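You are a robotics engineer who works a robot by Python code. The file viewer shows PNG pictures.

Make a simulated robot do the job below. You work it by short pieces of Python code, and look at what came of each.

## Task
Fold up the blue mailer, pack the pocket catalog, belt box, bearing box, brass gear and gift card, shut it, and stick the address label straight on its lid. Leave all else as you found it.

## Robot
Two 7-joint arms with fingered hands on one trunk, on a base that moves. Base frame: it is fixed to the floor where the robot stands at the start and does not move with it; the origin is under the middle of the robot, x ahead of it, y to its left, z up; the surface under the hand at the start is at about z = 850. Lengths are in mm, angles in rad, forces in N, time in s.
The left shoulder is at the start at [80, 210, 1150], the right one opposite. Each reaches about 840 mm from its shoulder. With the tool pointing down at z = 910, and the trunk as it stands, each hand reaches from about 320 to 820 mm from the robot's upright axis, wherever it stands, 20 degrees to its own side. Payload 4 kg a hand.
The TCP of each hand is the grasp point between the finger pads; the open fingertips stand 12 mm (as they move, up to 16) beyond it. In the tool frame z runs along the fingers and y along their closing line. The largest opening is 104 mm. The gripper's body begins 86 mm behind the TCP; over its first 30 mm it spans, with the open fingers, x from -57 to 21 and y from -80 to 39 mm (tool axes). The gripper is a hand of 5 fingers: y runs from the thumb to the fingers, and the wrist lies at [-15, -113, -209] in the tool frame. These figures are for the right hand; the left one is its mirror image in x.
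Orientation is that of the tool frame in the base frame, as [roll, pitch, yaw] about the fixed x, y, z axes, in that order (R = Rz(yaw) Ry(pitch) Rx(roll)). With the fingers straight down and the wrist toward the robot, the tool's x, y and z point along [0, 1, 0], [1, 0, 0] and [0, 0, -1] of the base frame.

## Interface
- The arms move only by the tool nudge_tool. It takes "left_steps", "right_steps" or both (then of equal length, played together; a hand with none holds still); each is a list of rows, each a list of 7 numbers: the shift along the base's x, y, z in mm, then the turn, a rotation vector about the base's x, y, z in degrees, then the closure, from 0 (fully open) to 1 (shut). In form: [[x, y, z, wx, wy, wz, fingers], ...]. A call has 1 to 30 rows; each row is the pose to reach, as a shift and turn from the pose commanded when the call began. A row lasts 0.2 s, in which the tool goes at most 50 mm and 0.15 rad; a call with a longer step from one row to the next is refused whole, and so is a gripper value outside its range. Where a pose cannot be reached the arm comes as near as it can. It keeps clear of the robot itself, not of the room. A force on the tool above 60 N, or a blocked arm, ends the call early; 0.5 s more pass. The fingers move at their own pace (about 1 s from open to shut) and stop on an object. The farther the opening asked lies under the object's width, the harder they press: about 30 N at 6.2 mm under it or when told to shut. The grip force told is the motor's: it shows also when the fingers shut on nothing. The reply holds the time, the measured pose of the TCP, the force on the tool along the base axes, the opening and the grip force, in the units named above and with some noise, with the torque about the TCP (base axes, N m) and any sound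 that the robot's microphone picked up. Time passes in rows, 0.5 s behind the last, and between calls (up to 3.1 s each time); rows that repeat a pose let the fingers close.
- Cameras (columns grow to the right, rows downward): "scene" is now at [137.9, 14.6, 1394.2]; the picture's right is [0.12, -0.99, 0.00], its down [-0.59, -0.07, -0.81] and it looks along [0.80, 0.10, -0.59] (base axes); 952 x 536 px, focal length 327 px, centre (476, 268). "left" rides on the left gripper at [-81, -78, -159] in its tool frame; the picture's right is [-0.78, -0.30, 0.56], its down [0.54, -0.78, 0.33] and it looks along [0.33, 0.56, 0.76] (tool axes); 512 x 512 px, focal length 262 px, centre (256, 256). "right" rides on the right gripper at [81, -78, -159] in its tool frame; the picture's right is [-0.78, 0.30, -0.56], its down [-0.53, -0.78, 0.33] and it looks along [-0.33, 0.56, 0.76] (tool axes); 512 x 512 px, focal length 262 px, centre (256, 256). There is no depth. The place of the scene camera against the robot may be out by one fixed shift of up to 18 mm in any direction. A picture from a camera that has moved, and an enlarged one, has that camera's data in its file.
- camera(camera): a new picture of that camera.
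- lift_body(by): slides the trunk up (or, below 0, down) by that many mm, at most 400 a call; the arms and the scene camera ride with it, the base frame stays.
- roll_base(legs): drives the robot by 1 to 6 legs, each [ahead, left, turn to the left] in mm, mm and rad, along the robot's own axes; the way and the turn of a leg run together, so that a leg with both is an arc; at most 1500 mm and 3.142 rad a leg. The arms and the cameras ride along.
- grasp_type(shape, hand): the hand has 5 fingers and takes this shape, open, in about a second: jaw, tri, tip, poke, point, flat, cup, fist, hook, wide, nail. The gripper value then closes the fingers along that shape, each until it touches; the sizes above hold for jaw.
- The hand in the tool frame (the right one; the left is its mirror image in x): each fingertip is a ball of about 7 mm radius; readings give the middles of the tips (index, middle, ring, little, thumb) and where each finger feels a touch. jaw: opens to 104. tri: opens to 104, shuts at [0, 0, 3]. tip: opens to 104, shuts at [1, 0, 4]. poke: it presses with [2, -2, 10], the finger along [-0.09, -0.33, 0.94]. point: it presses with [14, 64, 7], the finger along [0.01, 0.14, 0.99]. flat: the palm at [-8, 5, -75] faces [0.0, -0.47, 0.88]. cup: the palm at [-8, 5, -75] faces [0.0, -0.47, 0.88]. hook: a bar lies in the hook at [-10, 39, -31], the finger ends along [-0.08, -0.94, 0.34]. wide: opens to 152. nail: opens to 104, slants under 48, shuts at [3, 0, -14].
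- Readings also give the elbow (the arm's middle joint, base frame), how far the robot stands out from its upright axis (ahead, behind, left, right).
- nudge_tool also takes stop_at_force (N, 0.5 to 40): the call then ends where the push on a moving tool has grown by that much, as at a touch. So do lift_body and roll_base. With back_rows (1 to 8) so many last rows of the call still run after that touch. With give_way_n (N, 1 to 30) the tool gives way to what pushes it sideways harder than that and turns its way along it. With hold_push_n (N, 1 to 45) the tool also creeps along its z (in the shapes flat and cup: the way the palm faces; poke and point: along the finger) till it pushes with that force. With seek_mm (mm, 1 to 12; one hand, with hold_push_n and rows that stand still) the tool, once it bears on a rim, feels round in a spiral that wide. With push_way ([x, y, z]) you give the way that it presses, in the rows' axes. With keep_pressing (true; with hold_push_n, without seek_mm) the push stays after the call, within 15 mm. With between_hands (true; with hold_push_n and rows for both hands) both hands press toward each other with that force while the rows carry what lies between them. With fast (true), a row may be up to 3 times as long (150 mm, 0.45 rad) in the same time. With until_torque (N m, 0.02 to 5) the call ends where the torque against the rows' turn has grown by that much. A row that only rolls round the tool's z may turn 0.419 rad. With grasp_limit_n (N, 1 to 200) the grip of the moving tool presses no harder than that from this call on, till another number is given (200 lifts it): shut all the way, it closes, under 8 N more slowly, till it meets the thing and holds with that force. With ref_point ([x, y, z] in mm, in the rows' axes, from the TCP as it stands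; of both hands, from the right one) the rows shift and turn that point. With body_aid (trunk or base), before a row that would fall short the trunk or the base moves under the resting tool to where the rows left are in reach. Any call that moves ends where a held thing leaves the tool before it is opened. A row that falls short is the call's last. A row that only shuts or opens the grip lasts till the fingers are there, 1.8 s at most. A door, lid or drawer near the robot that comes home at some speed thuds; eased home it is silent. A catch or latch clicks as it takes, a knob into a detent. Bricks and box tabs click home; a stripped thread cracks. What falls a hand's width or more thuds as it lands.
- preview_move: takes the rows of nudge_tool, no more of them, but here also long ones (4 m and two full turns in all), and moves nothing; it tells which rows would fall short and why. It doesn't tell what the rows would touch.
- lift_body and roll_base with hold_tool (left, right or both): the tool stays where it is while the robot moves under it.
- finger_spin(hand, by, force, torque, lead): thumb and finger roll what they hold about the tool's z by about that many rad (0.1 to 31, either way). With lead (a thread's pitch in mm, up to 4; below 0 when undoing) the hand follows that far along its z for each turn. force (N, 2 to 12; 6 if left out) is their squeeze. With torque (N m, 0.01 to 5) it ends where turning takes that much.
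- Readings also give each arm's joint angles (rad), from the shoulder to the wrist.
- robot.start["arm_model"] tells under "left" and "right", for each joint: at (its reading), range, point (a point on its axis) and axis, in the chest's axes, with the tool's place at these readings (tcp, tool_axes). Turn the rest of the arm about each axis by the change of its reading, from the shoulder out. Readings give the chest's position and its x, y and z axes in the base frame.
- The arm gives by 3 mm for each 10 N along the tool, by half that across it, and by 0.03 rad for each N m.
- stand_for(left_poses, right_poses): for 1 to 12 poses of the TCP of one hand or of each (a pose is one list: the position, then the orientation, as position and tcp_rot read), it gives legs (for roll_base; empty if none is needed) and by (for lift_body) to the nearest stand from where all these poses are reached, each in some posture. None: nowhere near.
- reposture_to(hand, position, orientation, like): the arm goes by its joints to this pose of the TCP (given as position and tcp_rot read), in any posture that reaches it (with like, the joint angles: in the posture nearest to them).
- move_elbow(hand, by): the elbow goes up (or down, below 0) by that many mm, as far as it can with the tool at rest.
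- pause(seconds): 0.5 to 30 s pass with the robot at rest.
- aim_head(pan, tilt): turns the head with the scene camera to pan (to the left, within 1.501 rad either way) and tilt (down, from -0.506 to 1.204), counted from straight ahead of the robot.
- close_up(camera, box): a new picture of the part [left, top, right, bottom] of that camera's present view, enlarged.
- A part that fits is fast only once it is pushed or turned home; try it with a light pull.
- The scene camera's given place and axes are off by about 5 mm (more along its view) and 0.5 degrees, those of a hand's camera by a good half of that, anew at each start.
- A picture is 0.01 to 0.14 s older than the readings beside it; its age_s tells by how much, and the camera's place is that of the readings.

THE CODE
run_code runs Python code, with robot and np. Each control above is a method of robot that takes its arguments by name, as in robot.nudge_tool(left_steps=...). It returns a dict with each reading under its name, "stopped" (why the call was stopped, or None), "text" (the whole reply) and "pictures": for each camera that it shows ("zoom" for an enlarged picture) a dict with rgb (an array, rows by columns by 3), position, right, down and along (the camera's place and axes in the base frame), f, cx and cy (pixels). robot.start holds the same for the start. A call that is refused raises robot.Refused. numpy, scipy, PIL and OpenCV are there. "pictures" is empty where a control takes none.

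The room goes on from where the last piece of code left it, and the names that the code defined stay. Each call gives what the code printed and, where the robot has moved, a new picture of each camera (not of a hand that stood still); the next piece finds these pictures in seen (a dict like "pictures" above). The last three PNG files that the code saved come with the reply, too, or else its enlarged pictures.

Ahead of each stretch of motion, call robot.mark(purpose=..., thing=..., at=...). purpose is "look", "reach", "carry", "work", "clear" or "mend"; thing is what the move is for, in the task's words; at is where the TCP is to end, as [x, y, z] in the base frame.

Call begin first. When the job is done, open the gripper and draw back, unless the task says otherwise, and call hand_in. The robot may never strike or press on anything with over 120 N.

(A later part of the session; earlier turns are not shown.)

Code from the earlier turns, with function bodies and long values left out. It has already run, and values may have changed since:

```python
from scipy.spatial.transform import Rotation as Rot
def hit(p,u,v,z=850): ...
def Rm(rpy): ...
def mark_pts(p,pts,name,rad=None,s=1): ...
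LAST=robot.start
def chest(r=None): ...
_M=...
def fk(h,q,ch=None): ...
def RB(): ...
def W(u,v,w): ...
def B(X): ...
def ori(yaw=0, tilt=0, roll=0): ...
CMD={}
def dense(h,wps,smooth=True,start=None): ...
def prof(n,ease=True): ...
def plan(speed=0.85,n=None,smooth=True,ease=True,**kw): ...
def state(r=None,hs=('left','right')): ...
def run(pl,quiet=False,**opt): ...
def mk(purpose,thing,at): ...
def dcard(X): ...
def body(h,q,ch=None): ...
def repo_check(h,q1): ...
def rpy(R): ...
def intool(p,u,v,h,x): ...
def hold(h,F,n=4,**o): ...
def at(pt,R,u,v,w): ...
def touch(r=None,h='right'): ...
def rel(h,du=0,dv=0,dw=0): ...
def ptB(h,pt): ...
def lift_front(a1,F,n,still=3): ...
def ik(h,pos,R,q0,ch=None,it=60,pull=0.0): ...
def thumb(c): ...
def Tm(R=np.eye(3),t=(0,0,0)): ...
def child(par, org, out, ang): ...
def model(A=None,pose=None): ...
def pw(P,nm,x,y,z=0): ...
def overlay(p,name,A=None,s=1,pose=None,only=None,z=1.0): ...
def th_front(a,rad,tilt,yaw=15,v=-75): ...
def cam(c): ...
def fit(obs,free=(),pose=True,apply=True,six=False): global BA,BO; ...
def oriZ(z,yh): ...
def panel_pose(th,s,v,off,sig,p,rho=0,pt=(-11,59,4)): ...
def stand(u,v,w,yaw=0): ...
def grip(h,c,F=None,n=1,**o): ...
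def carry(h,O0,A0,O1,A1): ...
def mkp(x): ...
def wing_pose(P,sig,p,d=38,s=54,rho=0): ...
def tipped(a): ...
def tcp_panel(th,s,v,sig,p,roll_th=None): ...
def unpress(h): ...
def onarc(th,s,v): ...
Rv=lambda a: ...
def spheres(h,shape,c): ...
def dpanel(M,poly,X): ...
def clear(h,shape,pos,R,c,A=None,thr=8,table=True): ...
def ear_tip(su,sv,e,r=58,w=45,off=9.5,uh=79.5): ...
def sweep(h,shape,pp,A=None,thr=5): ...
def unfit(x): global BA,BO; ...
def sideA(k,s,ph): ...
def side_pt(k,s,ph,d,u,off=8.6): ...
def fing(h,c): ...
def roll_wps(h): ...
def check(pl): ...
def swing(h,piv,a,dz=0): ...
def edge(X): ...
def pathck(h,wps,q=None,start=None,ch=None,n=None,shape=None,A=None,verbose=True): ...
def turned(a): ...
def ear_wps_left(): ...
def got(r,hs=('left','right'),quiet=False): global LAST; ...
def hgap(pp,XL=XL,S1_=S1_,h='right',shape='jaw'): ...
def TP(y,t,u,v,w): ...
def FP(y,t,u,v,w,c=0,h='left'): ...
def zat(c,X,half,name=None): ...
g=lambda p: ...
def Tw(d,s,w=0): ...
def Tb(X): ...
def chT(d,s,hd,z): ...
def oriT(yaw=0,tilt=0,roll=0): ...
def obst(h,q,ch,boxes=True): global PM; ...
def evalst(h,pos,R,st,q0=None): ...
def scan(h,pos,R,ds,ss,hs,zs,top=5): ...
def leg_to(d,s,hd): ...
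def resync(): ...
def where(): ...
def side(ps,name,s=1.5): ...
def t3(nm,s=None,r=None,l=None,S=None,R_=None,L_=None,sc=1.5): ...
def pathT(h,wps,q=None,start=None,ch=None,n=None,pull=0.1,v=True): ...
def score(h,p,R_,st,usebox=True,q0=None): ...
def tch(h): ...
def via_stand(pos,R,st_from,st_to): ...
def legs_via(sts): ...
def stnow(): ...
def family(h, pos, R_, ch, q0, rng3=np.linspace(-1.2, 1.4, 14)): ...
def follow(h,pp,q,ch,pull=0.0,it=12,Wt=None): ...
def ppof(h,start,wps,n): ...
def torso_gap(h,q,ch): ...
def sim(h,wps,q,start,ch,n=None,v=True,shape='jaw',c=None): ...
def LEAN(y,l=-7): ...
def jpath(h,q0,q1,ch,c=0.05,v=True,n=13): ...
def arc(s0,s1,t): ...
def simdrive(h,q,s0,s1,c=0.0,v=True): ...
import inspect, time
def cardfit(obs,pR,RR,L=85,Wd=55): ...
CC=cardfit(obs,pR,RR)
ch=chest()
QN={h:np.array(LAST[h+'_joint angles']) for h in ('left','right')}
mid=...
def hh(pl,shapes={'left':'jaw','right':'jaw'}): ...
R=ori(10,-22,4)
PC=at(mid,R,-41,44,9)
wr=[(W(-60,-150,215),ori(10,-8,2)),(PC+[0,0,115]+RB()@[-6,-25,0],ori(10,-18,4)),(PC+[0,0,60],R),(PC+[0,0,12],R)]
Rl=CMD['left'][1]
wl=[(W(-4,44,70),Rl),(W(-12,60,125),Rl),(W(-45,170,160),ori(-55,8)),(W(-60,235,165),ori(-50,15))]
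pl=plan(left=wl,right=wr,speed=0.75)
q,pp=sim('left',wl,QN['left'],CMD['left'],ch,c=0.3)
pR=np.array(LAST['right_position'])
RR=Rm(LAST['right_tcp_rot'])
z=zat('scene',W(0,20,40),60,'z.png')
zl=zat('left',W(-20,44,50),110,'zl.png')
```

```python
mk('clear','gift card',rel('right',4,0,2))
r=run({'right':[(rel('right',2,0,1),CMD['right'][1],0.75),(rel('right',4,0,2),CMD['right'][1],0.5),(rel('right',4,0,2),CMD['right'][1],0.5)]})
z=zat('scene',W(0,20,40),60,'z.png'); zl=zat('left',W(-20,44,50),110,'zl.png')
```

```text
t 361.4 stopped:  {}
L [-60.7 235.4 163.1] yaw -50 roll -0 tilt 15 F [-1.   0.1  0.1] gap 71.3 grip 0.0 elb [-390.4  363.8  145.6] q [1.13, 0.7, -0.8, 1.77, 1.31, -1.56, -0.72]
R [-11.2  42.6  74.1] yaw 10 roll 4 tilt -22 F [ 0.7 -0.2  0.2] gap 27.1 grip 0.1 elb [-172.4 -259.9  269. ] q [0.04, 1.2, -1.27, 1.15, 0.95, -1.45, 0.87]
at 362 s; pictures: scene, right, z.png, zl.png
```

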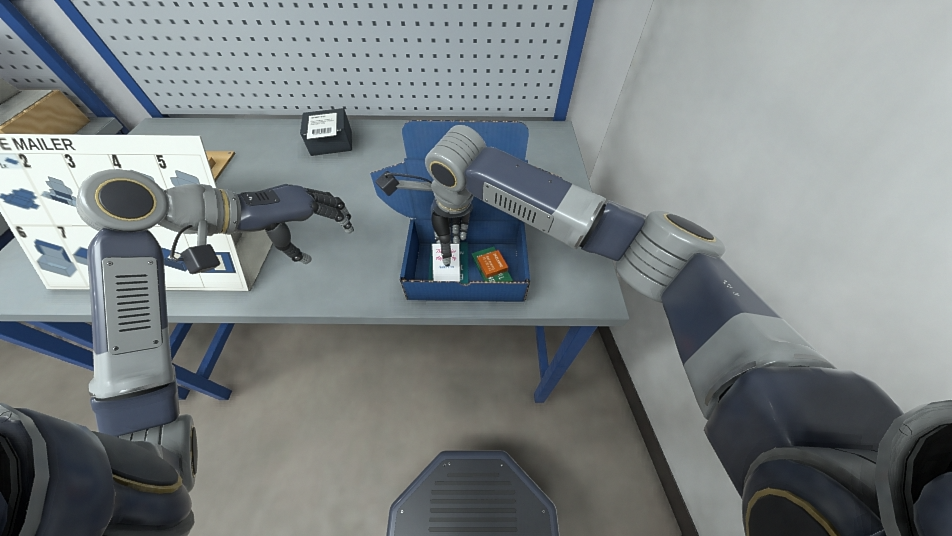

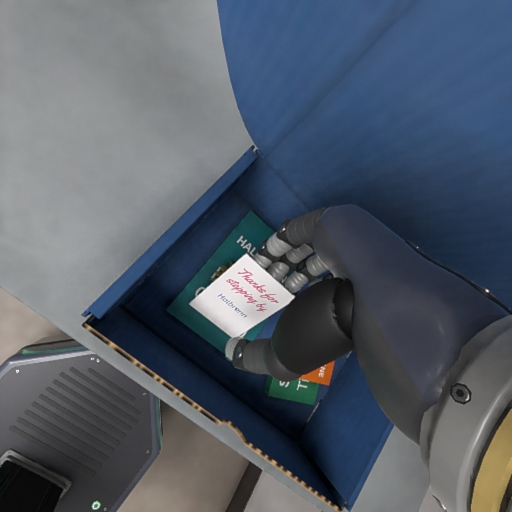

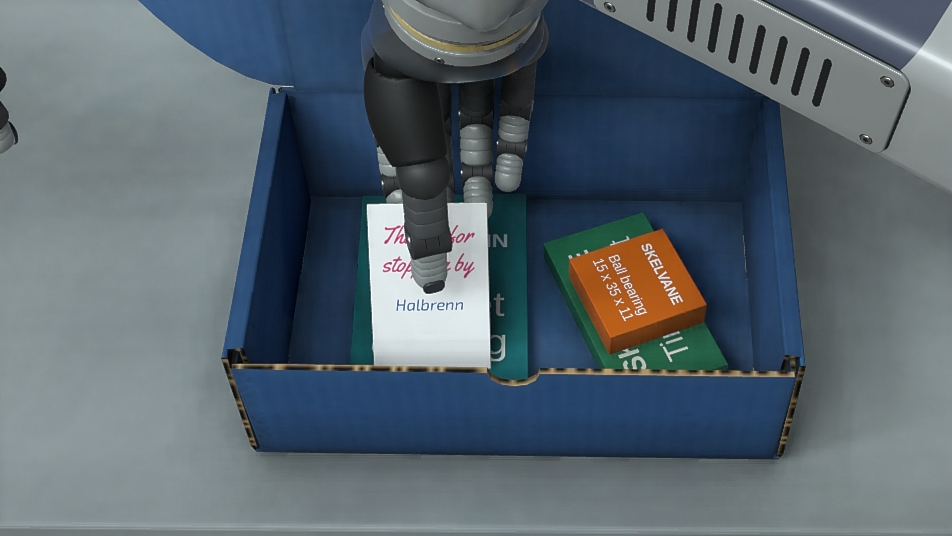

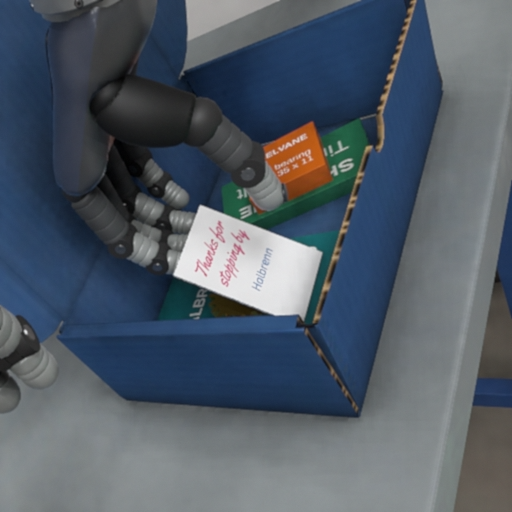

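```python
ch=chest(); QN={h:np.array(LAST[h+'_joint angles']) for h in ('left','right')}
print(_M['right']['rng'].round(2).tolist()); st=stnow(); print(st)
P0=model(); print('hinge',B(pw(P0,'lid',0,0)),'crease',B(pw(P0,'lid',150,0)),'tip',B(pw(P0,'tuck',72,0)))
def tuckpose(th,lid,tilt,v=-40,lean=0,r=58):
    P=model({'tuck':th,'lid':lid}); X=pw(P,'tuck',r,v,0)
    R=ori(0,tilt)@Rot.from_euler('y',lean,degrees=True).as_matrix()
    return X-R@np.array([0,0,3.]),R
for dz in (0,100):
  for lean in (0,-20,20):
    c2=chT(st[0],st[1],st[2],st[3]+dz)
    s0=(CMD['right'][0]+[0,0,dz],CMD['right'][1],0.5)
    g=tuckpose(0,1.5,10,lean=lean)
    print('dz',dz,'lean',lean,'wrist',B(g[0]+g[1]@[-15,-113,-209]))
    q,pp=sim('right',[(W(-10,30,150+dz/2),ori(8,-12,2)),(W(0,-20,310),ori(2,0)),(g[0]+[0,0,40],g[1]),g],QN['right'],s0,c2)
    wps=[tuckpose(th,l,t,lean=lean) for th,l,t in ((8,5,25),(30,3,35),(55,2,50),(80,2,68),(108,2,88))]
    q,pp=sim('right',wps,q,(g[0],g[1],1),c2)
```

```text
[[-1.87, 1.87], [-1.15, 2.16], [-2.57, 2.57], [0.03, 2.57], [-2.86, 2.86], [-2.01, 2.01], [-3.0, 3.0]]
(np.float64(-411.8), np.float64(-118.9), np.float64(0.2291831180523295), 1233.1)
hinge [80.3  0.  79.9] crease [ 82.7   0.  229.9] tip [ 83.8   0.  301.9]
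dz 0 lean 0 wrist [-64.5 -55.  477.1]
right card 328 table 138 box 23 margin 0.22 torso 74 at [0, 0, 0, 6, 0] / 12 hand-card 350 err 0.0 [0.24, 1.53, -1.18, 1.41, 0.73, -1.55, 1.02] elb [ -41.  -416.7  365. ]
right card 398 table 60 box 42 margin 0.18 torso 86 at [13, 13, 13, 13, 13] / 14 hand-card 420 err 0.0 [0.26, 1.09, -2.15, 1.47, -1.06, -1.83, 2.07] elb [ -69.7 -415.3  255.7]
dz 0 lean -20 wrist [-63.2  18.4 469.5]
right card 328 table 138 box 23 margin 0.20 torso 74 at [0, 0, 0, 7, 0] / 13 hand-card 350 err 0.0 [0.05, 1.65, -1.37, 1.23, 0.69, -1.71, 0.95] elb [ -30.1 -361.9  405.1]
right card 339 table 55 box 29 margin 0.00 torso 67 at [13, 13, 13, 8, 13] / 14 hand-card 362 err 13.2 [0.03, 1.0, -1.93, 1.28, -0.99, -2.01, 1.81] elb [ -71.8 -355.4  228.3]
dz 0 lean 20 wrist [ -61.4 -126.6  459.4]
right card 328 table 138 box 23 margin 0.21 torso 74 at [0, 0, 0, 6, 0] / 13 hand-card 350 err 0.0 [0.39, 1.35, -1.03, 1.52, 0.79, -1.34, 1.02] elb [ -65.4 -454.1  306.6]
right card 460 table 50 box 25 margin 0.54 torso 72 at [13, 13, 13, 13, 10] / 14 hand-card 474 err 0.0 [0.85, 0.54, -1.77, 1.53, -2.05, -0.9, 2.46] elb [-238.2 -461.4  128.2]
dz 100 lean 0 wrist [-64.5 -55.  477.1]
right card 346 table 229 box 25 margin 0.36 torso 74 at [0, 0, 0, 5, 0] / 10 hand-card 368 err 0.0 [0.28, 1.34, -1.33, 1.46, 0.57, -1.41, 1.11] elb [ -53.5 -426.9  409.3]
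right card 398 table 59 box 42 margin 0.21 torso 69 at [13, 13, 13, 13, 13] / 14 hand-card 420 err 0.0 [0.2, 0.83, -2.1, 1.11, -1.21, -1.8, 2.26] elb [-107.9 -390.9  288. ]
dz 100 lean -20 wrist [-63.2  18.4 469.5]
right card 346 table 229 box 25 margin 0.33 torso 74 at [0, 0, 0, 6, 0] / 11 hand-card 368 err 0.0 [0.06, 1.46, -1.47, 1.28, 0.55, -1.61, 1.07] elb [ -32.1 -367.8  447.8]
right card 338 table 55 box 29 margin 0.00 torso 48 at [13, 13, 13, 9, 13] / 14 hand-card 362 err 7.7 [-0.14, 0.85, -1.96, 0.89, -0.89, -2.01, 2.11] elb [ -98.  -315.7  290.4]
dz 100 lean 20 wrist [ -61.4 -126.6  459.4]
right card 346 table 229 box 25 margin 0.36 torso 74 at [0, 0, 0, 4, 0] / 11 hand-card 368 err 0.0 [0.46, 1.15, -1.21, 1.55, 0.63, -1.15, 1.06] elb [ -92.3 -465.2  355.2]
right card 460 table 50 box 25 margin 0.31 torso 50 at [13, 13, 13, 13, 8] / 14 hand-card 474 err 0.0 [0.73, 0.45, -1.73, 1.17, -2.23, -1.13, 2.69] elb [-241.3 -433.2  214.5]
at 362 s; pictures: none, as the robot has not moved
```

```python
FCH=np.array([(7,38,-68,11),(10,58,-42,9),(12,65,-20,8),(13.5,67.4,-2.2,7.5)])
def fingerR(h,head,down,roll):
    # finger (PIP->tip) heads 'head' deg inward from +u, 'down' deg below level; roll>0: palm turned outward
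    m=1 if h=='right' else -1
    f0=FCH[3,:3]-FCH[1,:3]; f0=f0/np.linalg.norm(f0); y0=np.array([0,1.,0]); y0=y0-f0*(y0@f0); y0/=np.linalg.norm(y0); x0=np.cross(y0,f0)
    a,d=np.radians([head,down]); f=np.array([np.cos(a)*np.cos(d),np.sin(a)*np.cos(d),-np.sin(d)])
    y=np.array([np.cos(a)*np.sin(d),np.sin(a)*np.sin(d),np.cos(d)]); x=np.cross(y,f); r_=np.radians(roll)
    y,x=y*np.cos(r_)+x*np.sin(r_),x*np.cos(r_)-y*np.sin(r_)
    R=np.array([x,y,f]).T@np.array([x0,y0,f0])
    if m<0: R=np.diag([1,-1,1.])@R@np.diag([-1,1,1.])
    return RB()@R
def fp(h,t):  # point on the finger's axis t mm back from the tip's middle
    L=np.r_[0,np.cumsum(np.linalg.norm(np.diff(FCH[::-1,:3],axis=0),axis=1))]
    p=np.array([np.interp(t,L,FCH[::-1,k]) for k in range(4)]); p[0]*=1 if h=='right' else -1; return p[:3],p[3]
def wingA(th,lid,tuck=65): return {'wL':th,'wR':th,'lid':lid,'tuck':tuck}
def wp_(P,h,r,y,z=0): return pw(P,'wL',r,-y,z) if h=='left' else pw(P,'wR',r,y,z)
def edgepose(h,th,lid,head,down,roll,t=38,y=108,gap=0):
    P=model(wingA(th,lid)); E=wp_(P,h,69,y); e=wp_(P,h,69,y+1)-E; R=fingerR(h,head,down,roll); c,rad=fp(h,t)
    f=R@(fp(h,t-3)[0]-fp(h,t+3)[0]); n=np.cross(f,e); n/=np.linalg.norm(n); m=-1 if h=='right' else 1
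    if (n@RB())[1]*m<0: n=-n
    return E+n*(rad+0.7+gap)-R@c,R
def facepose(h,th,lid,head,down,roll,r=30,y=96,gap=0):
    P=model(wingA(th,lid)); R=fingerR(h,head,down,roll); c,rad=fp(h,0)
    return wp_(P,h,r,y,-(rad+1.25+gap))-R@c,R
def tipon(h,pose,th,lid):
    M=model(wingA(th,lid))['wL' if h=='left' else 'wR'][0]; X=pose[0]+pose[1]@fp(h,0)[0]; return (np.linalg.inv(M)@np.r_[X,1])[:3].round(1)
for th,hd in ((0,38),(20,32),(45,24),(65,18),(72,18)):
    ps=edgepose('right',th,3,hd,17,25); print(th,B(ps[0]),tipon('right',ps,th,3),'wrist',B(ps[0]+ps[1]@[-15,-113,-209]),clear('right','point',*ps,0,wingA(th,3),thr=8))
for lid,dn,ro,hd in ((3,17,25,18),(30,22,25,18),(59,17,25,18),(59,30,25,18),(59,40,25,18),(59,40,10,18),(59,40,25,25),(59,50,25,25),(59,30,45,18)):
    ps=facepose('right',94,lid,hd,dn,ro); print(lid,dn,ro,hd,B(ps[0]),'tip',B(ps[0]+ps[1]@fp('right',0)[0]),'wrist',B(ps[0]+ps[1]@[-15,-113,-209]),clear('right','point',*ps,0,wingA(94,lid),thr=12))
```

```text
0 [ 115.3 -214.   129.4] [ 54.1  96.4 -34.6] wrist [ -56.9 -378.   141.5] [(0, 'iPIP', 'wR'), (6, 'ttip', 'wR')]
20 [  87.8 -213.5  129.1] [ 46.2  96.4 -30. ] wrist [-100.6 -358.5  141.2] [(0, 'iPIP', 'wR'), (6, 'ttip', 'wR')]
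45 [  57.  -201.5  128.9] [ 38.5  96.4 -22. ] wrist [-149.8 -318.9  140.9] [(0, 'iPIP', 'wR'), (6, 'iDIP', 'wR'), (6, 'ttip', 'wR')]
65 [  38.6 -184.4  128.7] [ 34.1  96.4 -14. ] wrist [-179.3 -279.6  140.8] [(0, 'iPIP', 'wR'), (2, 'iDIP', 'wR'), (5, 'itip', 'wR'), (6, 'ttip', 'wR')]
72 [  35.5 -176.6  128.7] [32.6 96.4 -9.6] wrist [-182.4 -271.7  140.8] [(0, 'iDIP', 'wR'), (0, 'iPIP', 'wR'), (1, 'itip', 'wR'), (6, 'ttip', 'wR')]
3 17 25 18 [  33.  -164.   128.3] tip [  48.7 -116.6  175.6] wrist [-184.9 -259.1  140.4] [(0, 'itip', 'wR'), (5, 'iDIP', 'wR')]
30 22 25 18 [ -10.8 -165.2  106.3] tip [   8.7 -116.6  150.9] wrist [-226.8 -259.8  139. ] [(0, 'itip', 'wR'), (4, 'iDIP', 'wR')]
59 17 25 18 [ -32.4 -164.    60. ] tip [ -16.7 -116.6  107.3] wrist [-250.3 -259.1   72. ] [(0, 'itip', 'wR'), (4, 'iDIP', 'wR'), (6, 'ttip', 'rR'), (6, 'ttip', 'sR'), (10, 'ttip', 'eFR'), (12, 'iPIP', 'wR')]
59 30 25 18 [ -41.8 -167.1   67.8] tip [ -16.7 -116.6  107.3] wrist [-251.3 -259.5  132.8] [(0, 'itip', 'wR'), (3, 'iDIP', 'wR'), (10, 'iPIP', 'wR')]
59 40 25 18 [ -47.7 -169.    75.3] tip [ -16.7 -116.6  107.3] wrist [-243.2 -256.9  178.9] [(0, 'itip', 'wR'), (2, 'iDIP', 'wR'), (8, 'iPIP', 'wR')]
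59 40 10 18 [ -57.7 -156.1   68.7] tip [ -16.7 -116.6  107.3] wrist [-260.5 -229.9  169.2] [(0, 'itip', 'wR'), (3, 'iDIP', 'wR'), (8, 'iPIP', 'wR'), (8, 'tIP', 'rR'), (8, 'tIP', 'sR'), (12, 'tIP', 'F')]
59 40 25 25 [ -41.1 -172.4   75.3] tip [ -16.7 -116.6  107.3] wrist [-224.5 -283.4  178.9] [(0, 'itip', 'wR'), (4, 'iDIP', 'wR'), (11, 'iPIP', 'wR')]
59 50 25 25 [ -45.5 -174.4   83.7] tip [ -16.7 -116.6  107.3] wrist [-209.6 -276.5  222.7] [(0, 'itip', 'wR'), (3, 'iDIP', 'wR'), (9, 'iPIP', 'wR')]
59 30 45 18 [ -28.8 -179.7   82.5] tip [ -16.7 -116.6  107.3] wrist [-227.2 -287.7  157.4] [(0, 'itip', 'wR'), (3, 'iDIP', 'wR'), (10, 'iPIP', 'wR')]
at 362 s; pictures: none, as the robot has not moved
```

```python
def sim2(h,wps,q,start,ch,shape='point',lab=''):
    ev,s=dense(h,wps,start=start); pp=ev(prof(int(s/0.6)+3,True)); Q=np.array(follow(h,pp,q,ch)); lo,hi=_M[h]['rng'].T
    o=np.array([obst(h,q_,ch)+(np.minimum(q_-lo,hi-q_).min(),torso_gap(h,q_,ch)) for q_ in Q])
    err=max(np.linalg.norm(fk(h,q_,ch)[0]-p[0]) for q_,p in zip(Q,pp)); dq=np.abs(np.diff(np.vstack([q,Q]),axis=0))
    print('   ',lab,h[0],'card %.0f table %.0f box %.0f margin %.2f torso %.0f'%tuple(o.min(0)),'err %.1f'%err,'dqmax %.2f sum %.1f'%(dq.max(),dq.sum()),np.round(Q[-1],2).tolist(),'elb',Tb(fk(h,Q[-1],ch)[2][3]).round())
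    return Q[-1],pp[-1]
def wingwps(h,th0=3):
    a=[edgepose(h,th0,1.5,38,17,28,t=34,gap=15)]
    b=[edgepose(h,th,l,hd,17,28,t=t) for th,l,hd,t in ((th0,1.5,38,34),(14,5,36,36),(32,5,30,38),(52,4,24,39),(72,4,20,40))]+[facepose(h,94,4,20,17,28)]
    c=[facepose(h,94,l,20,dn,28) for l,dn in ((20,21),(40,27),(59,33))]
    return a,b,c
for d,dz in ((-412,0),(-480,0),(-480,70),(-540,0),(-540,70),(-590,40)):
    print('stand',d,dz)
    c2=chT(d,-105,0,st[3]+dz)
    s0=fk('right',QN['right'],c2)[:2]+(0.5,)
    g=tuckpose(0,1.5,10,lean=10)
    q,e=sim2('right',[(s0[0]+[0,0,100],ori(8,-12,2)),(W(-20,-20,310),ori(2,0)),(g[0]+[0,0,40],g[1]),g],QN['right'],s0,c2,lab='to tuck')
    wps=[tuckpose(th,l,t,lean=10) for th,l,t in ((8,5,25),(30,3,35),(55,2,50),(80,2,68),(108,2,88))]
    q,e=sim2('right',wps,q,e,c2,lab='fold')
    a,b,c=wingwps('right')
    q,e=sim2('right',[(W(-50,-80,230),tuckpose(0,0,70,lean=10)[1]),(a[0][0]+RB()@[-90,-10,20],a[0][1])]+a,q,e,c2,lab='to wing')
    q,e=sim2('right',b,q,e,c2,lab='wing'); q,e=sim2('right',c,q,e,c2,lab='drag')
    a,b,c=wingwps('left'); s0=fk('left',QN['left'],c2)[:2]+(0.5,)
    q,e=sim2('left',[(a[0][0]+RB()@[-90,10,20],a[0][1])]+a,QN['left'],s0,c2,lab='to wing')
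    q,e=sim2('left',b,q,e,c2,lab='wing'); q,e=sim2('left',c,q,e,c2,lab='drag')
```

```text
stand -412 0
    to tuck r card 319 table 137 box 21 margin 0.17 torso 74 err 0.0 dqmax 0.11 sum 3.3 [0.35, 1.44, -1.09, 1.49, 0.77, -1.44, 1.0] elb [ -57. -434.  334.]
    fold r card 429 table 56 box 37 margin 0.57 torso 94 err 0.0 dqmax 0.18 sum 6.8 [0.63, 0.84, -1.99, 1.54, -1.53, -1.36, 2.16] elb [-154. -466.  189.]
    to wing r card 437 table 65 box 54 margin 0.00 torso 79 err 8.1 dqmax 0.16 sum 7.3 [0.73, 1.51, -2.57, 1.05, -1.77, -1.16, 3.0] elb [-113. -525.  381.]
    wing r card 600 table 68 box 53 margin 0.00 torso 122 err 5.1 dqmax 0.20 sum 2.6 [0.93, 1.41, -2.42, 1.7, -1.31, -1.01, 2.2] elb [-161. -564.  351.]
    drag r card 602 table 81 box 55 margin 0.02 torso 131 err 0.0 dqmax 0.06 sum 0.9 [1.0, 1.45, -2.55, 1.9, -1.15, -0.91, 2.04] elb [-177. -575.  364.]
    to wing l card 11 table 71 box 65 margin 0.46 torso 61 err 0.0 dqmax 0.14 sum 4.8 [0.76, 0.63, -0.61, 1.0, 2.05, -1.06, -2.17] elb [-218.  226.  133.]
    wing l card 21 table 69 box 58 margin 0.83 torso 18 err 0.0 dqmax 0.15 sum 2.6 [0.97, 0.02, -0.73, 1.68, 1.59, -0.71, -2.0] elb [-344.  104.   83.]
    drag l card 184 table 80 box 55 margin 0.69 torso -51 err 0.0 dqmax 0.11 sum 1.6 [1.03, -0.24, -0.59, 1.88, 1.16, -0.99, -1.8] elb [-382.   36.   96.]
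stand -480 0
    to tuck r card 343 table 138 box 38 margin 0.29 torso 74 err 0.0 dqmax 0.11 sum 2.9 [0.25, 1.48, -1.09, 1.17, 0.79, -1.29, 0.85] elb [-113. -407.  348.]
    fold r card 429 table 56 box 37 margin 0.70 torso 83 err 0.0 dqmax 0.20 sum 7.3 [0.52, 0.78, -1.69, 1.31, -1.65, -1.15, 2.3] elb [-223. -438.  171.]
    to wing r card 437 table 54 box 54 margin 0.00 torso 85 err 18.8 dqmax 0.24 sum 9.5 [0.56, 1.41, -2.57, 0.67, -1.77, -1.15, 3.0] elb [-150. -484.  352.]
    wing r card 600 table 56 box 51 margin 0.00 torso 112 err 16.2 dqmax 0.21 sum 2.7 [0.77, 1.43, -2.37, 1.47, -1.27, -0.95, 2.36] elb [-193. -535.  357.]
    drag r card 602 table 81 box 55 margin 0.10 torso 125 err 0.0 dqmax 0.07 sum 0.9 [0.85, 1.49, -2.47, 1.7, -1.09, -0.83, 2.19] elb [-210. -551.  374.]
    to wing l card 11 table 71 box 65 margin 0.46 torso 72 err 0.0 dqmax 0.16 sum 5.6 [0.53, 0.86, -0.47, 0.59, 2.13, -1.1, -2.33] elb [-215.  222.  176.]
    wing l card 21 table 69 box 58 margin 0.63 torso 45 err 0.0 dqmax 0.19 sum 3.0 [0.7, 0.28, -0.63, 1.45, 1.76, -0.55, -2.05] elb [-353.  156.   91.]
    drag l card 184 table 80 box 55 margin 0.88 torso 24 err 0.0 dqmax 0.15 sum 1.9 [0.89, 0.05, -0.67, 1.69, 1.18, -0.77, -1.63] elb [-407.  111.   83.]
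stand -480 70
    to tuck r card 360 table 209 box 38 margin 0.37 torso 75 err 0.0 dqmax 0.11 sum 2.6 [0.28, 1.35, -1.17, 1.21, 0.71, -1.18, 0.91] elb [-123. -416.  381.]
    fold r card 429 table 56 box 37 margin 0.52 torso 73 err 0.0 dqmax 0.21 sum 7.6 [0.42, 0.69, -1.67, 1.06, -1.77, -1.25, 2.48] elb [-230. -413.  222.]
    to wing r card 437 table 48 box 54 margin 0.00 torso 76 err 19.7 dqmax 0.19 sum 8.7 [0.47, 1.16, -2.57, 0.32, -1.81, -1.23, 3.0] elb [-151. -452.  348.]
    wing r card 600 table 51 box 52 margin 0.00 torso 102 err 17.5 dqmax 0.21 sum 2.8 [0.74, 1.23, -2.39, 1.26, -1.42, -0.99, 2.42] elb [-194. -520.  367.]
    drag r card 602 table 81 box 55 margin 0.08 torso 119 err 0.0 dqmax 0.07 sum 1.0 [0.85, 1.26, -2.49, 1.49, -1.26, -0.83, 2.24] elb [-215. -543.  378.]
    to wing l card 11 table 71 box 65 margin 0.11 torso 67 err 0.0 dqmax 0.23 sum 7.0 [0.42, 0.96, -0.44, 0.14, 2.28, -1.25, -2.64] elb [-186.  208.  267.]
    wing l card 21 table 69 box 58 margin 0.26 torso 41 err 0.0 dqmax 0.26 sum 3.3 [0.63, 0.25, -0.56, 1.24, 2.06, -0.62, -2.45] elb [-357.  146.  159.]
    drag l card 184 table 80 box 55 margin 0.61 torso 16 err 0.0 dqmax 0.17 sum 2.0 [0.84, 0.02, -0.61, 1.47, 1.41, -0.72, -1.97] elb [-413.  103.  153.]
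stand -540 0
    to tuck r card 369 table 138 box 38 margin 0.35 torso 74 err 0.0 dqmax 0.13 sum 3.3 [0.12, 1.54, -1.08, 0.81, 0.84, -1.14, 0.69] elb [-162. -370.  366.]
    fold r card 429 table 56 box 37 margin 0.54 torso 76 err 0.0 dqmax 0.23 sum 7.8 [0.35, 0.81, -1.48, 1.06, -1.72, -1.06, 2.46] elb [-260. -408.  175.]
    to wing r card 437 table 38 box 54 margin 0.00 torso 77 err 28.5 dqmax 0.31 sum 11.2 [0.34, 1.19, -2.57, 0.04, -1.85, -1.19, 3.0] elb [-192. -421.  289.]
    wing r card 600 table 41 box 51 margin 0.00 torso 97 err 26.2 dqmax 0.28 sum 3.3 [0.63, 1.43, -2.36, 1.22, -1.27, -0.89, 2.53] elb [-224. -504.  357.]
    drag r card 602 table 81 box 55 margin 0.13 torso 118 err 0.0 dqmax 0.08 sum 1.0 [0.73, 1.5, -2.44, 1.5, -1.1, -0.75, 2.34] elb [-242. -526.  377.]
    to wing l card 28 table 80 box 54 margin 0.00 torso 78 err 69.1 dqmax 0.33 sum 7.2 [0.33, 1.22, -0.32, 0.03, 2.2, -1.27, -2.62] elb [-198.  199.  264.]
    wing l card 39 table 69 box 47 margin 0.00 torso 51 err 83.1 dqmax 0.34 sum 3.9 [0.49, 0.46, -0.5, 1.21, 1.91, -0.51, -2.17] elb [-356.  168.  108.]
    drag l card 184 table 80 box 55 margin 0.91 torso 47 err 0.0 dqmax 0.18 sum 2.3 [0.76, 0.28, -0.71, 1.48, 1.25, -0.61, -1.56] elb [-415.  161.   92.]
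stand -540 70
    to tuck r card 390 table 209 box 38 margin 0.39 torso 75 err 0.0 dqmax 0.12 sum 3.0 [0.15, 1.42, -1.14, 0.86, 0.78, -1.04, 0.75] elb [-168. -378.  399.]
    fold r card 429 table 56 box 37 margin 0.36 torso 65 err 0.0 dqmax 0.24 sum 8.1 [0.21, 0.75, -1.46, 0.79, -1.8, -1.2, 2.64] elb [-262. -378.  233.]
    to wing r card 437 table -18 box -13 margin 0.00 torso 67 err 198.2 dqmax 0.39 sum 10.2 [0.16, 0.84, -2.53, 0.03, -1.77, -1.33, 3.0] elb [-228. -365.  265.]
    wing r card 565 table -11 box -6 margin 0.00 torso 69 err 172.9 dqmax 0.38 sum 3.2 [0.58, 1.24, -2.37, 1.0, -1.4, -0.95, 2.6] elb [-223. -485.  368.]
    drag r card 602 table 81 box 55 margin 0.12 torso 111 err 0.0 dqmax 0.08 sum 1.1 [0.71, 1.29, -2.45, 1.29, -1.25, -0.77, 2.41] elb [-243. -516.  384.]
    to wing l card 57 table 84 box 79 margin 0.00 torso 74 err 192.4 dqmax 0.29 sum 8.0 [0.3, 1.18, -0.32, 0.03, 2.28, -1.39, -2.84] elb [-201.  190.  323.]
    wing l card 67 table 69 box 61 margin 0.00 torso 45 err 152.5 dqmax 0.32 sum 3.3 [0.39, 0.44, -0.38, 0.98, 2.18, -0.62, -2.55] elb [-356.  154.  175.]
    drag l card 184 table 80 box 55 margin 0.51 torso 42 err 0.0 dqmax 0.16 sum 2.3 [0.68, 0.24, -0.62, 1.27, 1.55, -0.57, -1.96] elb [-420.  149.  159.]
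stand -590 40
    to tuck r card 408 table 182 box 38 margin 0.30 torso 70 err 0.0 dqmax 0.19 sum 4.2 [-0.04, 1.55, -1.08, 0.42, 0.9, -0.94, 0.5] elb [-207. -323.  409.]
    fold r card 429 table 56 box 37 margin 0.27 torso 63 err 0.0 dqmax 0.26 sum 9.0 [0.1, 0.87, -1.36, 0.62, -1.79, -1.13, 2.73] elb [-284. -358.  226.]
    to wing r card 437 table -2 box -10 margin 0.00 torso 61 err 284.7 dqmax 0.35 sum 11.0 [0.08, 0.82, -2.52, 0.03, -1.76, -1.33, 3.0] elb [-278. -346.  231.]
    wing r card 523 table -5 box -19 margin 0.00 torso 62 err 266.6 dqmax 0.37 sum 3.0 [0.48, 1.28, -2.34, 0.84, -1.41, -0.86, 2.75] elb [-255. -464.  352.]
    drag r card 602 table 81 box 55 margin 0.18 torso 107 err 0.0 dqmax 0.10 sum 1.2 [0.63, 1.35, -2.39, 1.18, -1.26, -0.67, 2.52] elb [-276. -502.  373.]
    to wing l card 80 table 92 box 112 margin 0.00 torso 80 err 257.1 dqmax 0.41 sum 8.0 [0.27, 1.32, -0.25, 0.03, 2.22, -1.42, -2.9] elb [-232.  184.  332.]
    wing l card 99 table 69 box 61 margin 0.00 torso 51 err 292.2 dqmax 0.33 sum 3.4 [0.29, 0.62, -0.29, 0.82, 2.15, -0.61, -2.51] elb [-357.  154.  168.]
    drag l card 184 table 80 box 55 margin 0.55 torso 50 err 0.0 dqmax 0.17 sum 2.6 [0.59, 0.43, -0.65, 1.16, 1.56, -0.5, -1.84] elb [-421.  177.  145.]
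at 362 s; pictures: none, as the robot has not moved
```

```python
def ev_path(h,pp,q,ch):
    Q=np.array(follow(h,pp,q,ch,it=6)); lo,hi=_M[h]['rng'].T
    o=np.array([obst(h,q_,ch)+(np.minimum(q_-lo,hi-q_).min(),torso_gap(h,q_,ch)) for q_ in Q[::2]]).min(0)
    err=max(np.linalg.norm(fk(h,q_,ch)[0]-p[0]) for q_,p in zip(Q,pp)); dq=np.abs(np.diff(np.vstack([q,Q]),axis=0))
    return Q,o,err,dq.sum()
def pts(h,wps,start,sp=0.7):
    ev,s=dense(h,wps,start=start); return ev(prof(int(s/sp)+3,True))
t0=time.time()
a,b,c=wingwps('left'); pp=pts('left',b+c,(a[0][0],a[0][1],0))
for d,dz in ((-412,0),(-412,-80),(-450,0),(-450,-80),(-490,-80),(-490,-160)):
    c2=chT(d,-100,0,st[3]+dz); print('stand',d,dz)
    for q0 in (np.array([0.76,0.63,-0.61,1.0,2.05,-1.06,-2.17]),np.array([0.76,0.63,-0.61,1.0,-1.1,1.06,0.97])):
        for q,mg,P,dc,dt,db in family('left',a[0][0],a[0][1],c2,q0,np.linspace(-2.2,0.2,7)):
            Q,o,err,sm=ev_path('left',pp,q,c2)
            if o[4]>20 and err<1 and o[3]>0.15: print('  ',np.round(q,2).tolist(),'->',np.round(Q[-1],2).tolist(),o.round(2),'%.1f'%sm,Tb(P[3]).round())
print(time.time()-t0)
```

```text
stand -412 0
stand -412 -80
   [0.94, 1.56, -2.2, 1.2, 1.01, 0.9, 0.15] -> [1.41, 1.3, -2.13, 2.09, 2.25, 0.38, -1.61] [ 23.   68.8  55.    0.4 126.5] 6.7 [-166.  361.  314.]
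   [1.06, 1.31, -1.8, 1.2, 0.38, 0.72, 0.44] -> [1.63, 0.92, -1.98, 2.09, 0.35, -0.22, 0.0] [ 23.   68.8  55.    0.2 110.3] 4.0 [-204.  372.  231.]
   [1.07, 1.04, -1.4, 1.2, -0.34, 0.71, 0.86] -> [1.54, 1.09, -2.04, 2.09, -0.4, -0.23, 0.88] [ 23.   68.8  55.    0.3 110.7] 3.9 [-222.  343.  148.]
stand -450 0
   [0.78, 0.85, -1.0, 0.81, 2.52, -0.95, -2.36] -> [1.48, 0.87, -2.05, 1.78, 1.95, 0.09, -1.65] [23.2 68.8 55.   0.3 69.7] 6.2 [-224.  274.  178.]
   [0.76, 1.33, -2.2, 0.81, 0.91, 1.02, 0.21] -> [1.61, 0.67, -1.96, 1.78, 1.28, -0.13, -1.15] [ 23.   68.8  55.    0.3 100.2] 5.8 [-166.  324.  323.]
   [0.84, 1.16, -1.8, 0.81, 0.38, 0.91, 0.38] -> [1.54, 0.78, -2.01, 1.78, 0.37, -0.03, -0.14] [ 23.   68.8  55.    0.3 102.1] 4.1 [-197.  329.  269.]
   [0.85, 0.99, -1.4, 0.81, -0.16, 0.89, 0.6] -> [1.52, 0.8, -2.01, 1.78, -0.3, -0.03, 0.54] [23.  68.8 55.   0.3 90.3] 4.3 [-217.  309.  217.]
   [0.78, 0.85, -1.0, 0.81, -0.62, 0.95, 0.78] -> [1.48, 0.87, -2.05, 1.78, -1.18, -0.09, 1.49] [23.  68.8 55.   0.3 69.8] 6.2 [-224.  274.  178.]
stand -450 -80
   [0.85, 0.93, -1.0, 1.01, 2.41, -0.84, -2.11] -> [1.3, 1.3, -2.05, 1.97, 2.32, 0.35, -1.6] [23.1 68.8 55.   0.5 98.5] 5.9 [-225.  295.  115.]
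   [0.69, 0.81, -0.6, 1.01, 2.03, -0.98, -1.99] -> [1.1, 0.06, -0.87, 1.97, 0.97, -0.91, -1.29] [23.1 68.8 55.   0.6 28.5] 5.0 [-216.  249.   85.]
   [0.83, 1.53, -2.2, 1.01, 0.99, 0.93, 0.24] -> [1.28, 1.32, -2.07, 1.97, 2.29, 0.37, -1.55] [ 23.   68.8  55.    0.4 124.1] 6.9 [-176.  340.  305.]
   [0.92, 1.33, -1.8, 1.01, 0.42, 0.78, 0.47] -> [1.47, 0.91, -1.85, 1.97, 0.43, -0.23, -0.03] [ 23.   68.8  55.    0.4 109.9] 4.3 [-206.  353.  237.]
   [0.93, 1.11, -1.4, 1.01, -0.21, 0.76, 0.79] -> [1.4, 1.08, -1.93, 1.97, -0.23, -0.22, 0.76] [ 23.   68.8  55.    0.5 109.2] 4.0 [-223.  334.  168.]
   [0.85, 0.93, -1.0, 1.01, -0.73, 0.84, 1.03] -> [1.3, 1.3, -2.05, 1.97, -0.82, -0.35, 1.54] [23.  68.8 55.   0.5 98.5] 5.9 [-225.  295.  115.]
   [0.69, 0.81, -0.6, 1.01, -1.11, 0.98, 1.16] -> [1.1, 0.06, -0.88, 1.97, -2.17, 0.91, 1.85] [23.1 68.8 55.   0.6 28.6] 5.0 [-216.  249.   85.]
stand -490 -80
   [0.71, 1.04, -1.0, 0.77, 2.55, -0.89, -2.22] -> [1.22, 1.23, -1.93, 1.84, 2.48, 0.26, -1.77] [ 23.1  68.8  55.    0.3 101.8] 5.3 [-226.  286.  142.]
   [0.6, 0.94, -0.6, 0.77, 2.14, -0.98, -2.1] -> [1.13, 0.3, -1.08, 1.84, 0.99, -0.72, -1.12] [23.1 68.8 55.   0.7 56.1] 5.8 [-221.  249.  114.]
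   [0.45, 0.89, -0.2, 0.77, 1.8, -1.1, -2.04] -> [0.53, 0.18, -0.35, 1.84, 0.95, -0.87, -1.27] [23.1 68.8 55.   0.7 33.1] 4.5 [-210.  208.  100.]
   [0.7, 1.49, -2.2, 0.77, 0.95, 0.97, 0.36] -> [1.17, 1.34, -2.01, 1.84, 2.29, 0.34, -1.47] [ 23.   68.8  55.    0.4 119.4] 7.3 [-187.  313.  292.]
   [0.76, 1.34, -1.8, 0.77, 0.44, 0.86, 0.52] -> [1.31, 0.93, -1.74, 1.84, 0.5, -0.22, -0.05] [ 23.   68.8  55.    0.6 109.3] 4.5 [-209.  326.  240.]
   [0.77, 1.18, -1.4, 0.77, -0.1, 0.84, 0.74] -> [1.27, 1.08, -1.83, 1.84, -0.09, -0.19, 0.67] [ 23.   68.8  55.    0.6 107. ] 4.1 [-223.  315.  186.]
   [0.71, 1.04, -1.0, 0.77, -0.59, 0.89, 0.92] -> [1.22, 1.23, -1.93, 1.84, -0.66, -0.25, 1.37] [ 23.   68.8  55.    0.6 101.9] 5.3 [-226.  286.  143.]
   [0.6, 0.94, -0.6, 0.77, -1.0, 0.98, 1.04] -> [1.14, 0.31, -1.08, 1.84, -2.16, 0.72, 2.02] [23.  68.8 55.   0.7 56.2] 5.8 [-221.  249.  114.]
   [0.45, 0.89, -0.2, 0.77, -1.34, 1.1, 1.1] -> [0.53, 0.18, -0.35, 1.84, -2.19, 0.87, 1.87] [23.1 68.8 55.   0.7 33.1] 4.5 [-210.  208.  100.]
stand -490 -160
   [0.75, 1.15, -1.0, 0.9, 2.48, -0.81, -2.0] -> [1.15, 1.63, -1.92, 1.95, 2.61, 0.35, -1.51] [ 23.1  68.8  55.    0.2 110.5] 5.4 [-221.  305.   92.]
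   [0.62, 1.03, -0.6, 0.9, 2.05, -0.94, -1.86] -> [1.04, 0.56, -1.02, 1.95, 0.88, -0.81, -0.72] [23.1 68.8 55.   0.6 78.9] 5.6 [-211.  263.   56.]
   [0.46, 0.97, -0.2, 0.9, 1.71, -1.08, -1.81] -> [0.54, 0.37, -0.38, 1.95, 0.83, -1.02, -0.96] [23.1 63.1 55.   0.6 45.3] 4.5 [-196.  217.   40.]
   [0.28, 0.97, 0.2, 0.9, 1.41, -1.23, -1.81] -> [0.11, 0.35, 0.13, 1.95, 0.78, -1.13, -1.08] [23.1 61.  55.   0.6 27. ] 4.0 [-178.  171.   40.]
   [0.73, 1.68, -2.2, 0.9, 1.0, 0.91, 0.44] -> [1.12, 1.72, -1.98, 1.95, 2.48, 0.4, -1.3] [ 23.   68.8  55.    0.4 119.8] 6.6 [-198.  320.  270.]
   [0.81, 1.51, -1.8, 0.9, 0.48, 0.78, 0.63] -> [1.24, 1.15, -1.59, 1.95, 0.58, -0.37, 0.12] [ 23.   68.8  55.    0.6 118.5] 4.7 [-216.  340.  211.]
   [0.82, 1.32, -1.4, 0.9, -0.12, 0.74, 0.91] -> [1.21, 1.41, -1.76, 1.95, -0.0, -0.28, 0.92] [ 23.   68.8  55.    0.6 121.9] 3.8 [-224.  334.  146.]
   [0.75, 1.15, -1.0, 0.9, -0.67, 0.81, 1.14] -> [1.15, 1.63, -1.91, 1.95, -0.53, -0.35, 1.63] [ 23.1  68.8  55.    0.5 110.5] 5.3 [-221.  305.   92.]
   [0.62, 1.03, -0.6, 0.9, -1.09, 0.94, 1.28] -> [1.04, 0.56, -1.02, 1.95, -2.27, 0.81, 2.42] [23.1 68.8 55.   0.6 79. ] 5.6 [-211.  263.   57.]
   [0.46, 0.98, -0.2, 0.9, -1.43, 1.08, 1.33] -> [0.54, 0.37, -0.38, 1.95, -2.32, 1.02, 2.19] [23.1 63.3 55.   0.6 45.4] 4.5 [-196.  218.   40.]
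   [0.28, 0.98, 0.2, 0.9, -1.73, 1.23, 1.33] -> [0.11, 0.35, 0.13, 1.95, -2.36, 1.13, 2.06] [23.1 61.2 55.   0.5 27. ] 4.0 [-178.  172.   40.]
3.926591157913208
at 362 s; pictures: none, as the robot has not moved
```

```python
S2=(-457,-100,0,st[3]); c2=chT(*S2)
for lean,v in ((0,-30),(10,-30),(20,-30),(20,-60),(30,-60),(10,0)):
    print('lean',lean,'v',v)
    s0=fk('right',QN['right'],c2)[:2]+(0.5,)
    g=tuckpose(0,1.5,10,lean=lean,v=v)
    q,e=sim2('right',[(s0[0]+[0,0,100],ori(8,-12,2)),(W(-20,-20,310),ori(2,0)),(g[0]+[0,0,40],g[1]),g],QN['right'],s0,c2,lab='to tuck')
    K_=((8,5,25),(30,3,35),(55,2,50),(80,2,68),(108,2,88))
    wps=[tuckpose(th,l,t,lean=lean,v=v) for th,l,t in K_]
    q,e=sim2('right',wps,q,e,c2,lab='fold')
    print('     ',[clear('right','jaw',*w,1,{'tuck':k[0],'lid':k[1]},thr=3)[:4] for w,k in zip([g]+wps,((0,1.5),)+K_)][::5])
```

```text
lean 0 v -30
    to tuck r card 329 table 137 box 42 margin 0.26 torso 74 err 0.0 dqmax 0.12 sum 3.0 [0.2, 1.55, -1.18, 1.21, 0.74, -1.43, 0.91] elb [ -84. -388.  368.]
    fold r card 388 table 60 box 42 margin 0.38 torso 86 err 0.0 dqmax 0.15 sum 6.1 [0.31, 1.03, -2.0, 1.35, -1.16, -1.63, 2.12] elb [-131. -409.  236.]
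      [[(-3, 'ltip', 'tuck'), (-2, 'itip', 'tuck'), (-2, 'mtip', 'tuck'), (-2, 'rtip', 'tuck')], [(-2, 'itip', 'tuck'), (-2, 'mtip', 'tuck'), (-2, 'ttip', 'tuck'), (-1, 'rtip', 'tuck')]]
lean 10 v -30
    to tuck r card 329 table 137 box 38 margin 0.26 torso 74 err 0.0 dqmax 0.11 sum 3.0 [0.28, 1.47, -1.09, 1.28, 0.78, -1.34, 0.91] elb [ -93. -409.  344.]
    fold r card 419 table 56 box 37 margin 0.68 torso 87 err 0.0 dqmax 0.19 sum 7.0 [0.54, 0.8, -1.8, 1.39, -1.58, -1.23, 2.24] elb [-197. -441.  178.]
      [[(-3, 'ltip', 'tuck'), (-2, 'itip', 'tuck'), (-2, 'ttip', 'tuck'), (-1, 'mtip', 'tuck')], [(-3, 'mtip', 'tuck'), (-3, 'rtip', 'tuck'), (-2, 'itip', 'tuck'), (-2, 'ttip', 'tuck')]]
lean 20 v -30
    to tuck r card 329 table 137 box 31 margin 0.26 torso 74 err 0.0 dqmax 0.11 sum 3.2 [0.34, 1.38, -1.01, 1.32, 0.82, -1.25, 0.9] elb [-104. -425.  316.]
    fold r card 450 table 50 box 25 margin 0.35 torso 52 err 0.0 dqmax 0.56 sum 9.8 [0.68, 0.49, -1.44, 1.39, -2.24, -0.78, 2.65] elb [-279. -414.  117.]
      [[(-2, 'itip', 'tuck'), (-2, 'ltip', 'tuck'), (-2, 'ttip', 'tuck'), (-1, 'mtip', 'tuck')], [(-4, 'mtip', 'tuck'), (-4, 'rtip', 'tuck'), (-2, 'itip', 'tuck'), (-2, 'ltip', 'tuck')]]
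lean 20 v -60
    to tuck r card 329 table 137 box 34 margin 0.26 torso 74 err 0.0 dqmax 0.11 sum 3.2 [0.41, 1.36, -0.99, 1.35, 0.85, -1.25, 0.84] elb [-114. -442.  310.]
    fold r card 479 table 50 box 29 margin 0.69 torso -4 err 0.0 dqmax 1.05 sum 11.6 [-0.53, 0.17, 0.39, 1.42, -0.33, 0.63, 0.34] elb [-350. -288.   84.]
      [[(-2, 'itip', 'tuck'), (-2, 'ttip', 'tuck'), (-1, 'ltip', 'tuck'), (-1, 'mtip', 'tuck')], [(-4, 'mtip', 'tuck'), (-4, 'rtip', 'tuck'), (-2, 'itip', 'tuck'), (-2, 'ttip', 'tuck')]]
lean 30 v -60
    to tuck r card 329 table 137 box 31 margin 0.26 torso 74 err 0.0 dqmax 0.09 sum 3.5 [0.45, 1.26, -0.91, 1.37, 0.92, -1.16, 0.8] elb [-128. -449.  280.]
    fold r card 509 table 43 box 29 margin 0.74 torso 50 err 0.0 dqmax 0.15 sum 6.4 [0.64, 0.3, -0.97, 1.37, -0.03, 0.67, 0.36] elb [-320. -371.   94.]
      [[(-2, 'itip', 'tuck'), (-2, 'ttip', 'tuck'), (-1, 'mtip', 'tuck'), (0, 'ltip', 'tuck')], [(-6, 'rtip', 'tuck'), (-4, 'ltip', 'tuck'), (-4, 'mtip', 'tuck'), (-2, 'ttip', 'tuck')]]
lean 10 v 0
    to tuck r card 329 table 137 box 38 margin 0.26 torso 74 err 0.0 dqmax 0.12 sum 3.0 [0.2, 1.49, -1.11, 1.23, 0.76, -1.34, 0.96] elb [ -85. -387.  350.]
    fold r card 391 table 56 box 37 margin 0.65 torso 84 err 0.0 dqmax 0.17 sum 6.5 [0.39, 0.9, -1.85, 1.34, -1.42, -1.36, 2.21] elb [-161. -419.  201.]
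      [[(-3, 'ltip', 'tuck'), (-2, 'itip', 'tuck'), (-2, 'ttip', 'tuck'), (-1, 'mtip', 'tuck')], [(-3, 'mtip', 'tuck'), (-3, 'rtip', 'tuck'), (-2, 'itip', 'tuck'), (-2, 'ttip', 'tuck')]]
at 362 s; pictures: none, as the robot has not moved
```

```python
R=CMD['right'][1]
wr=[(rel('right',5,0,14),R),(W(-8,38,130),ori(9,-16,3)),(W(-5,15,220),ori(5,-6,1))]
q,pp=sim('right',wr,np.array(LAST['right_joint angles']),CMD['right'],chest(),c=0.5); sweep('right','jaw',pp,thr=8)
mk('clear','gift card',W(-5,15,220))
r=run(plan(right=wr,speed=0.6))
mk('reach','blue mailer: tuck flap',tuckpose(0,1.5,10,lean=5,v=0)[0])
r=robot.roll_base(legs=legs_via([S2[:3]])); got(r); resync(); where()
z=zat('scene',W(20,0,90),100,'z.png'); zl=zat('left',W(-20,44,50),110,'zl.png')
```

```text
right card 323 table 136 box 15 margin 0.34 torso 73 at [0, 0, 0, 5, 0] / 6 hand-card 345 err 0.0 [0.14, 1.43, -1.2, 1.46, 0.89, -1.67, 1.07] elb [ -39.7 -384.9  333.4]
right 0 [(7, 'lPIP', 'lid')]
t 363.3 stopped:  {}
L [-60.6 235.4 163.1] yaw -50 roll -1 tilt 15 F [ 0.5 -0.7 -0.6] gap 71.3 grip 0.0 elb [-387.   364.3  146.1] q [1.13, 0.7, -0.8, 1.77, 1.31, -1.57, -0.71]
R [ -5.2  14.2 219.1] yaw 5 roll 1 tilt -6 F [-0.6  0.4 -0.2] gap 49.4 grip 0.1 elb [-160.1 -288.3  331.9] q [0.15, 1.43, -1.19, 1.48, 0.89, -1.68, 1.07]
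t 364.8 stopped:  {}
L [-104.2  252.6  163.3] yaw -50 roll -0 tilt 15 F [ 0.4 -0.4 -0.2] gap 71.3 grip 0.1 elb [-428.3  380.7  142.1] q [1.13, 0.7, -0.8, 1.77, 1.31, -1.57, -0.71]
R [-49.7  29.9 219.7] yaw 5 roll 1 tilt -6 F [-0.2 -0.8 -0.5] gap 49.4 grip 0.0 elb [-205.9 -270.2  330.7] q [0.15, 1.43, -1.2, 1.48, 0.88, -1.67, 1.07]
robot [-457.1  -96.4] -0.2 chest z 1233.0 [-607.0, 233.0] head [0.002, 0.949]
  left [ 16.7 152.9 163.3] yaw -50 roll -0 tilt 15 elb [-306.9  282.1  142.1] F [ 0.4 -0.4 -0.2] gap 71.3 grip 0.1 [1.13, 0.7, -0.8, 1.77, 1.31, -1.57, -0.71]
  right [ 70.5 -70.  219.7] yaw 5 roll 1 tilt -6 elb [ -86.8 -369.6  330.7] F [-0.2 -0.8 -0.5] gap 49.4 grip 0.0 [0.15, 1.43, -1.2, 1.48, 0.88, -1.67, 1.07]
at 365 s; pictures: scene, right, left, z.png, zl.png
```

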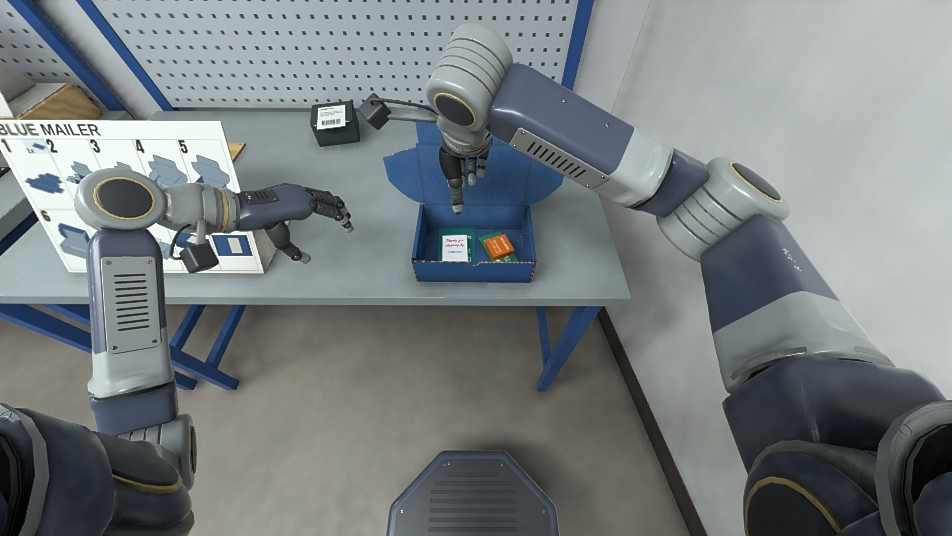

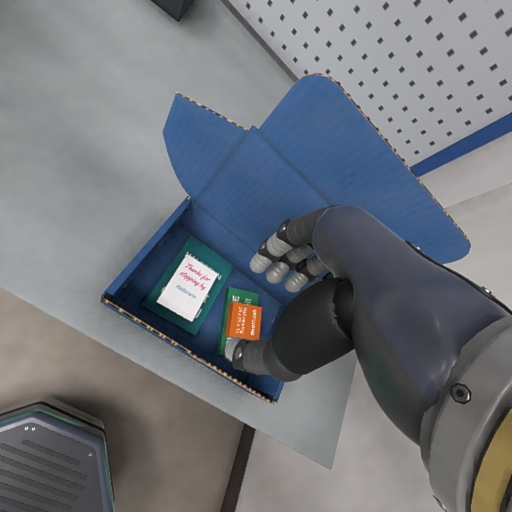

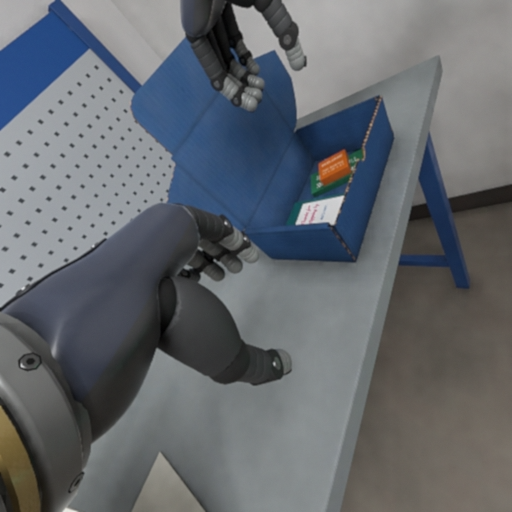

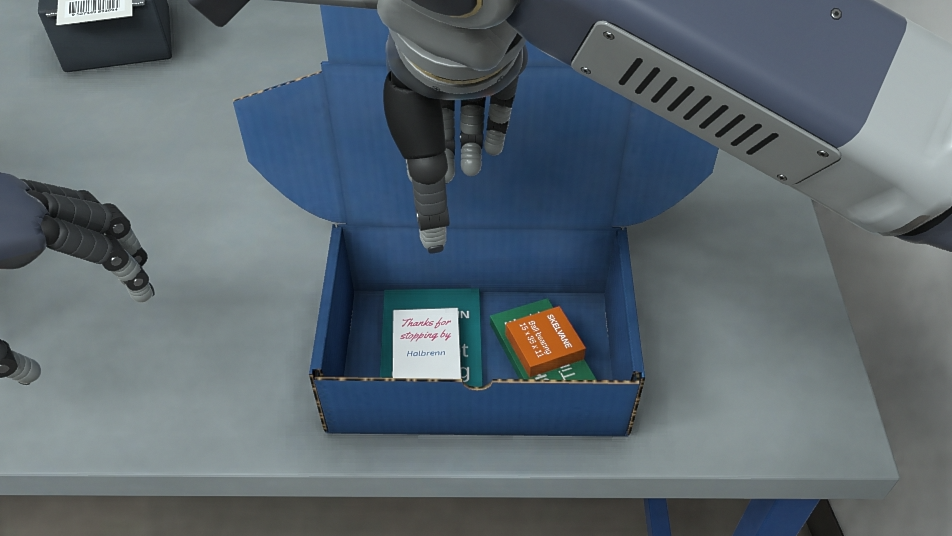

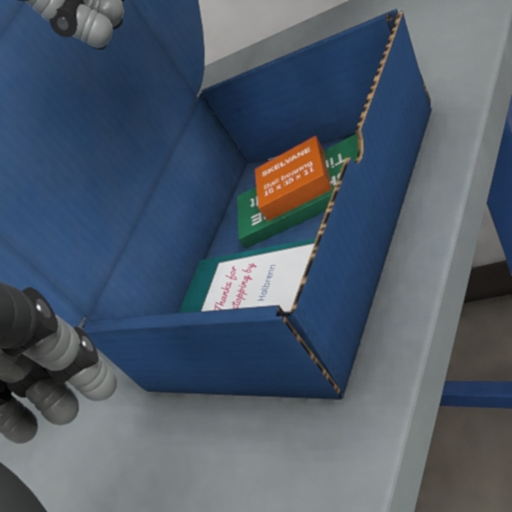

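```python
ON=('F','K','lid','tuck','wL','wR','rL','rR')
overlay(z,'ov.png',only=ON)
pr_=cam('right'); pl_=cam('left'); overlay(pr_,'ovr.png',s=2,only=ON); overlay(pl_,'ovl.png',s=2,only=ON)
print([B(hit(pr_,u,v,850+21)).round() for u,v in ((188,252),(222,273),(191,321),(157,298))])
```

```text
[array([38., 72., 21.]), array([43., 11., 21.]), array([-42.,  14.,  21.]), array([-41.,  70.,  21.])]
at 365 s; pictures: ov.png, ovr.png, ovl.png
```

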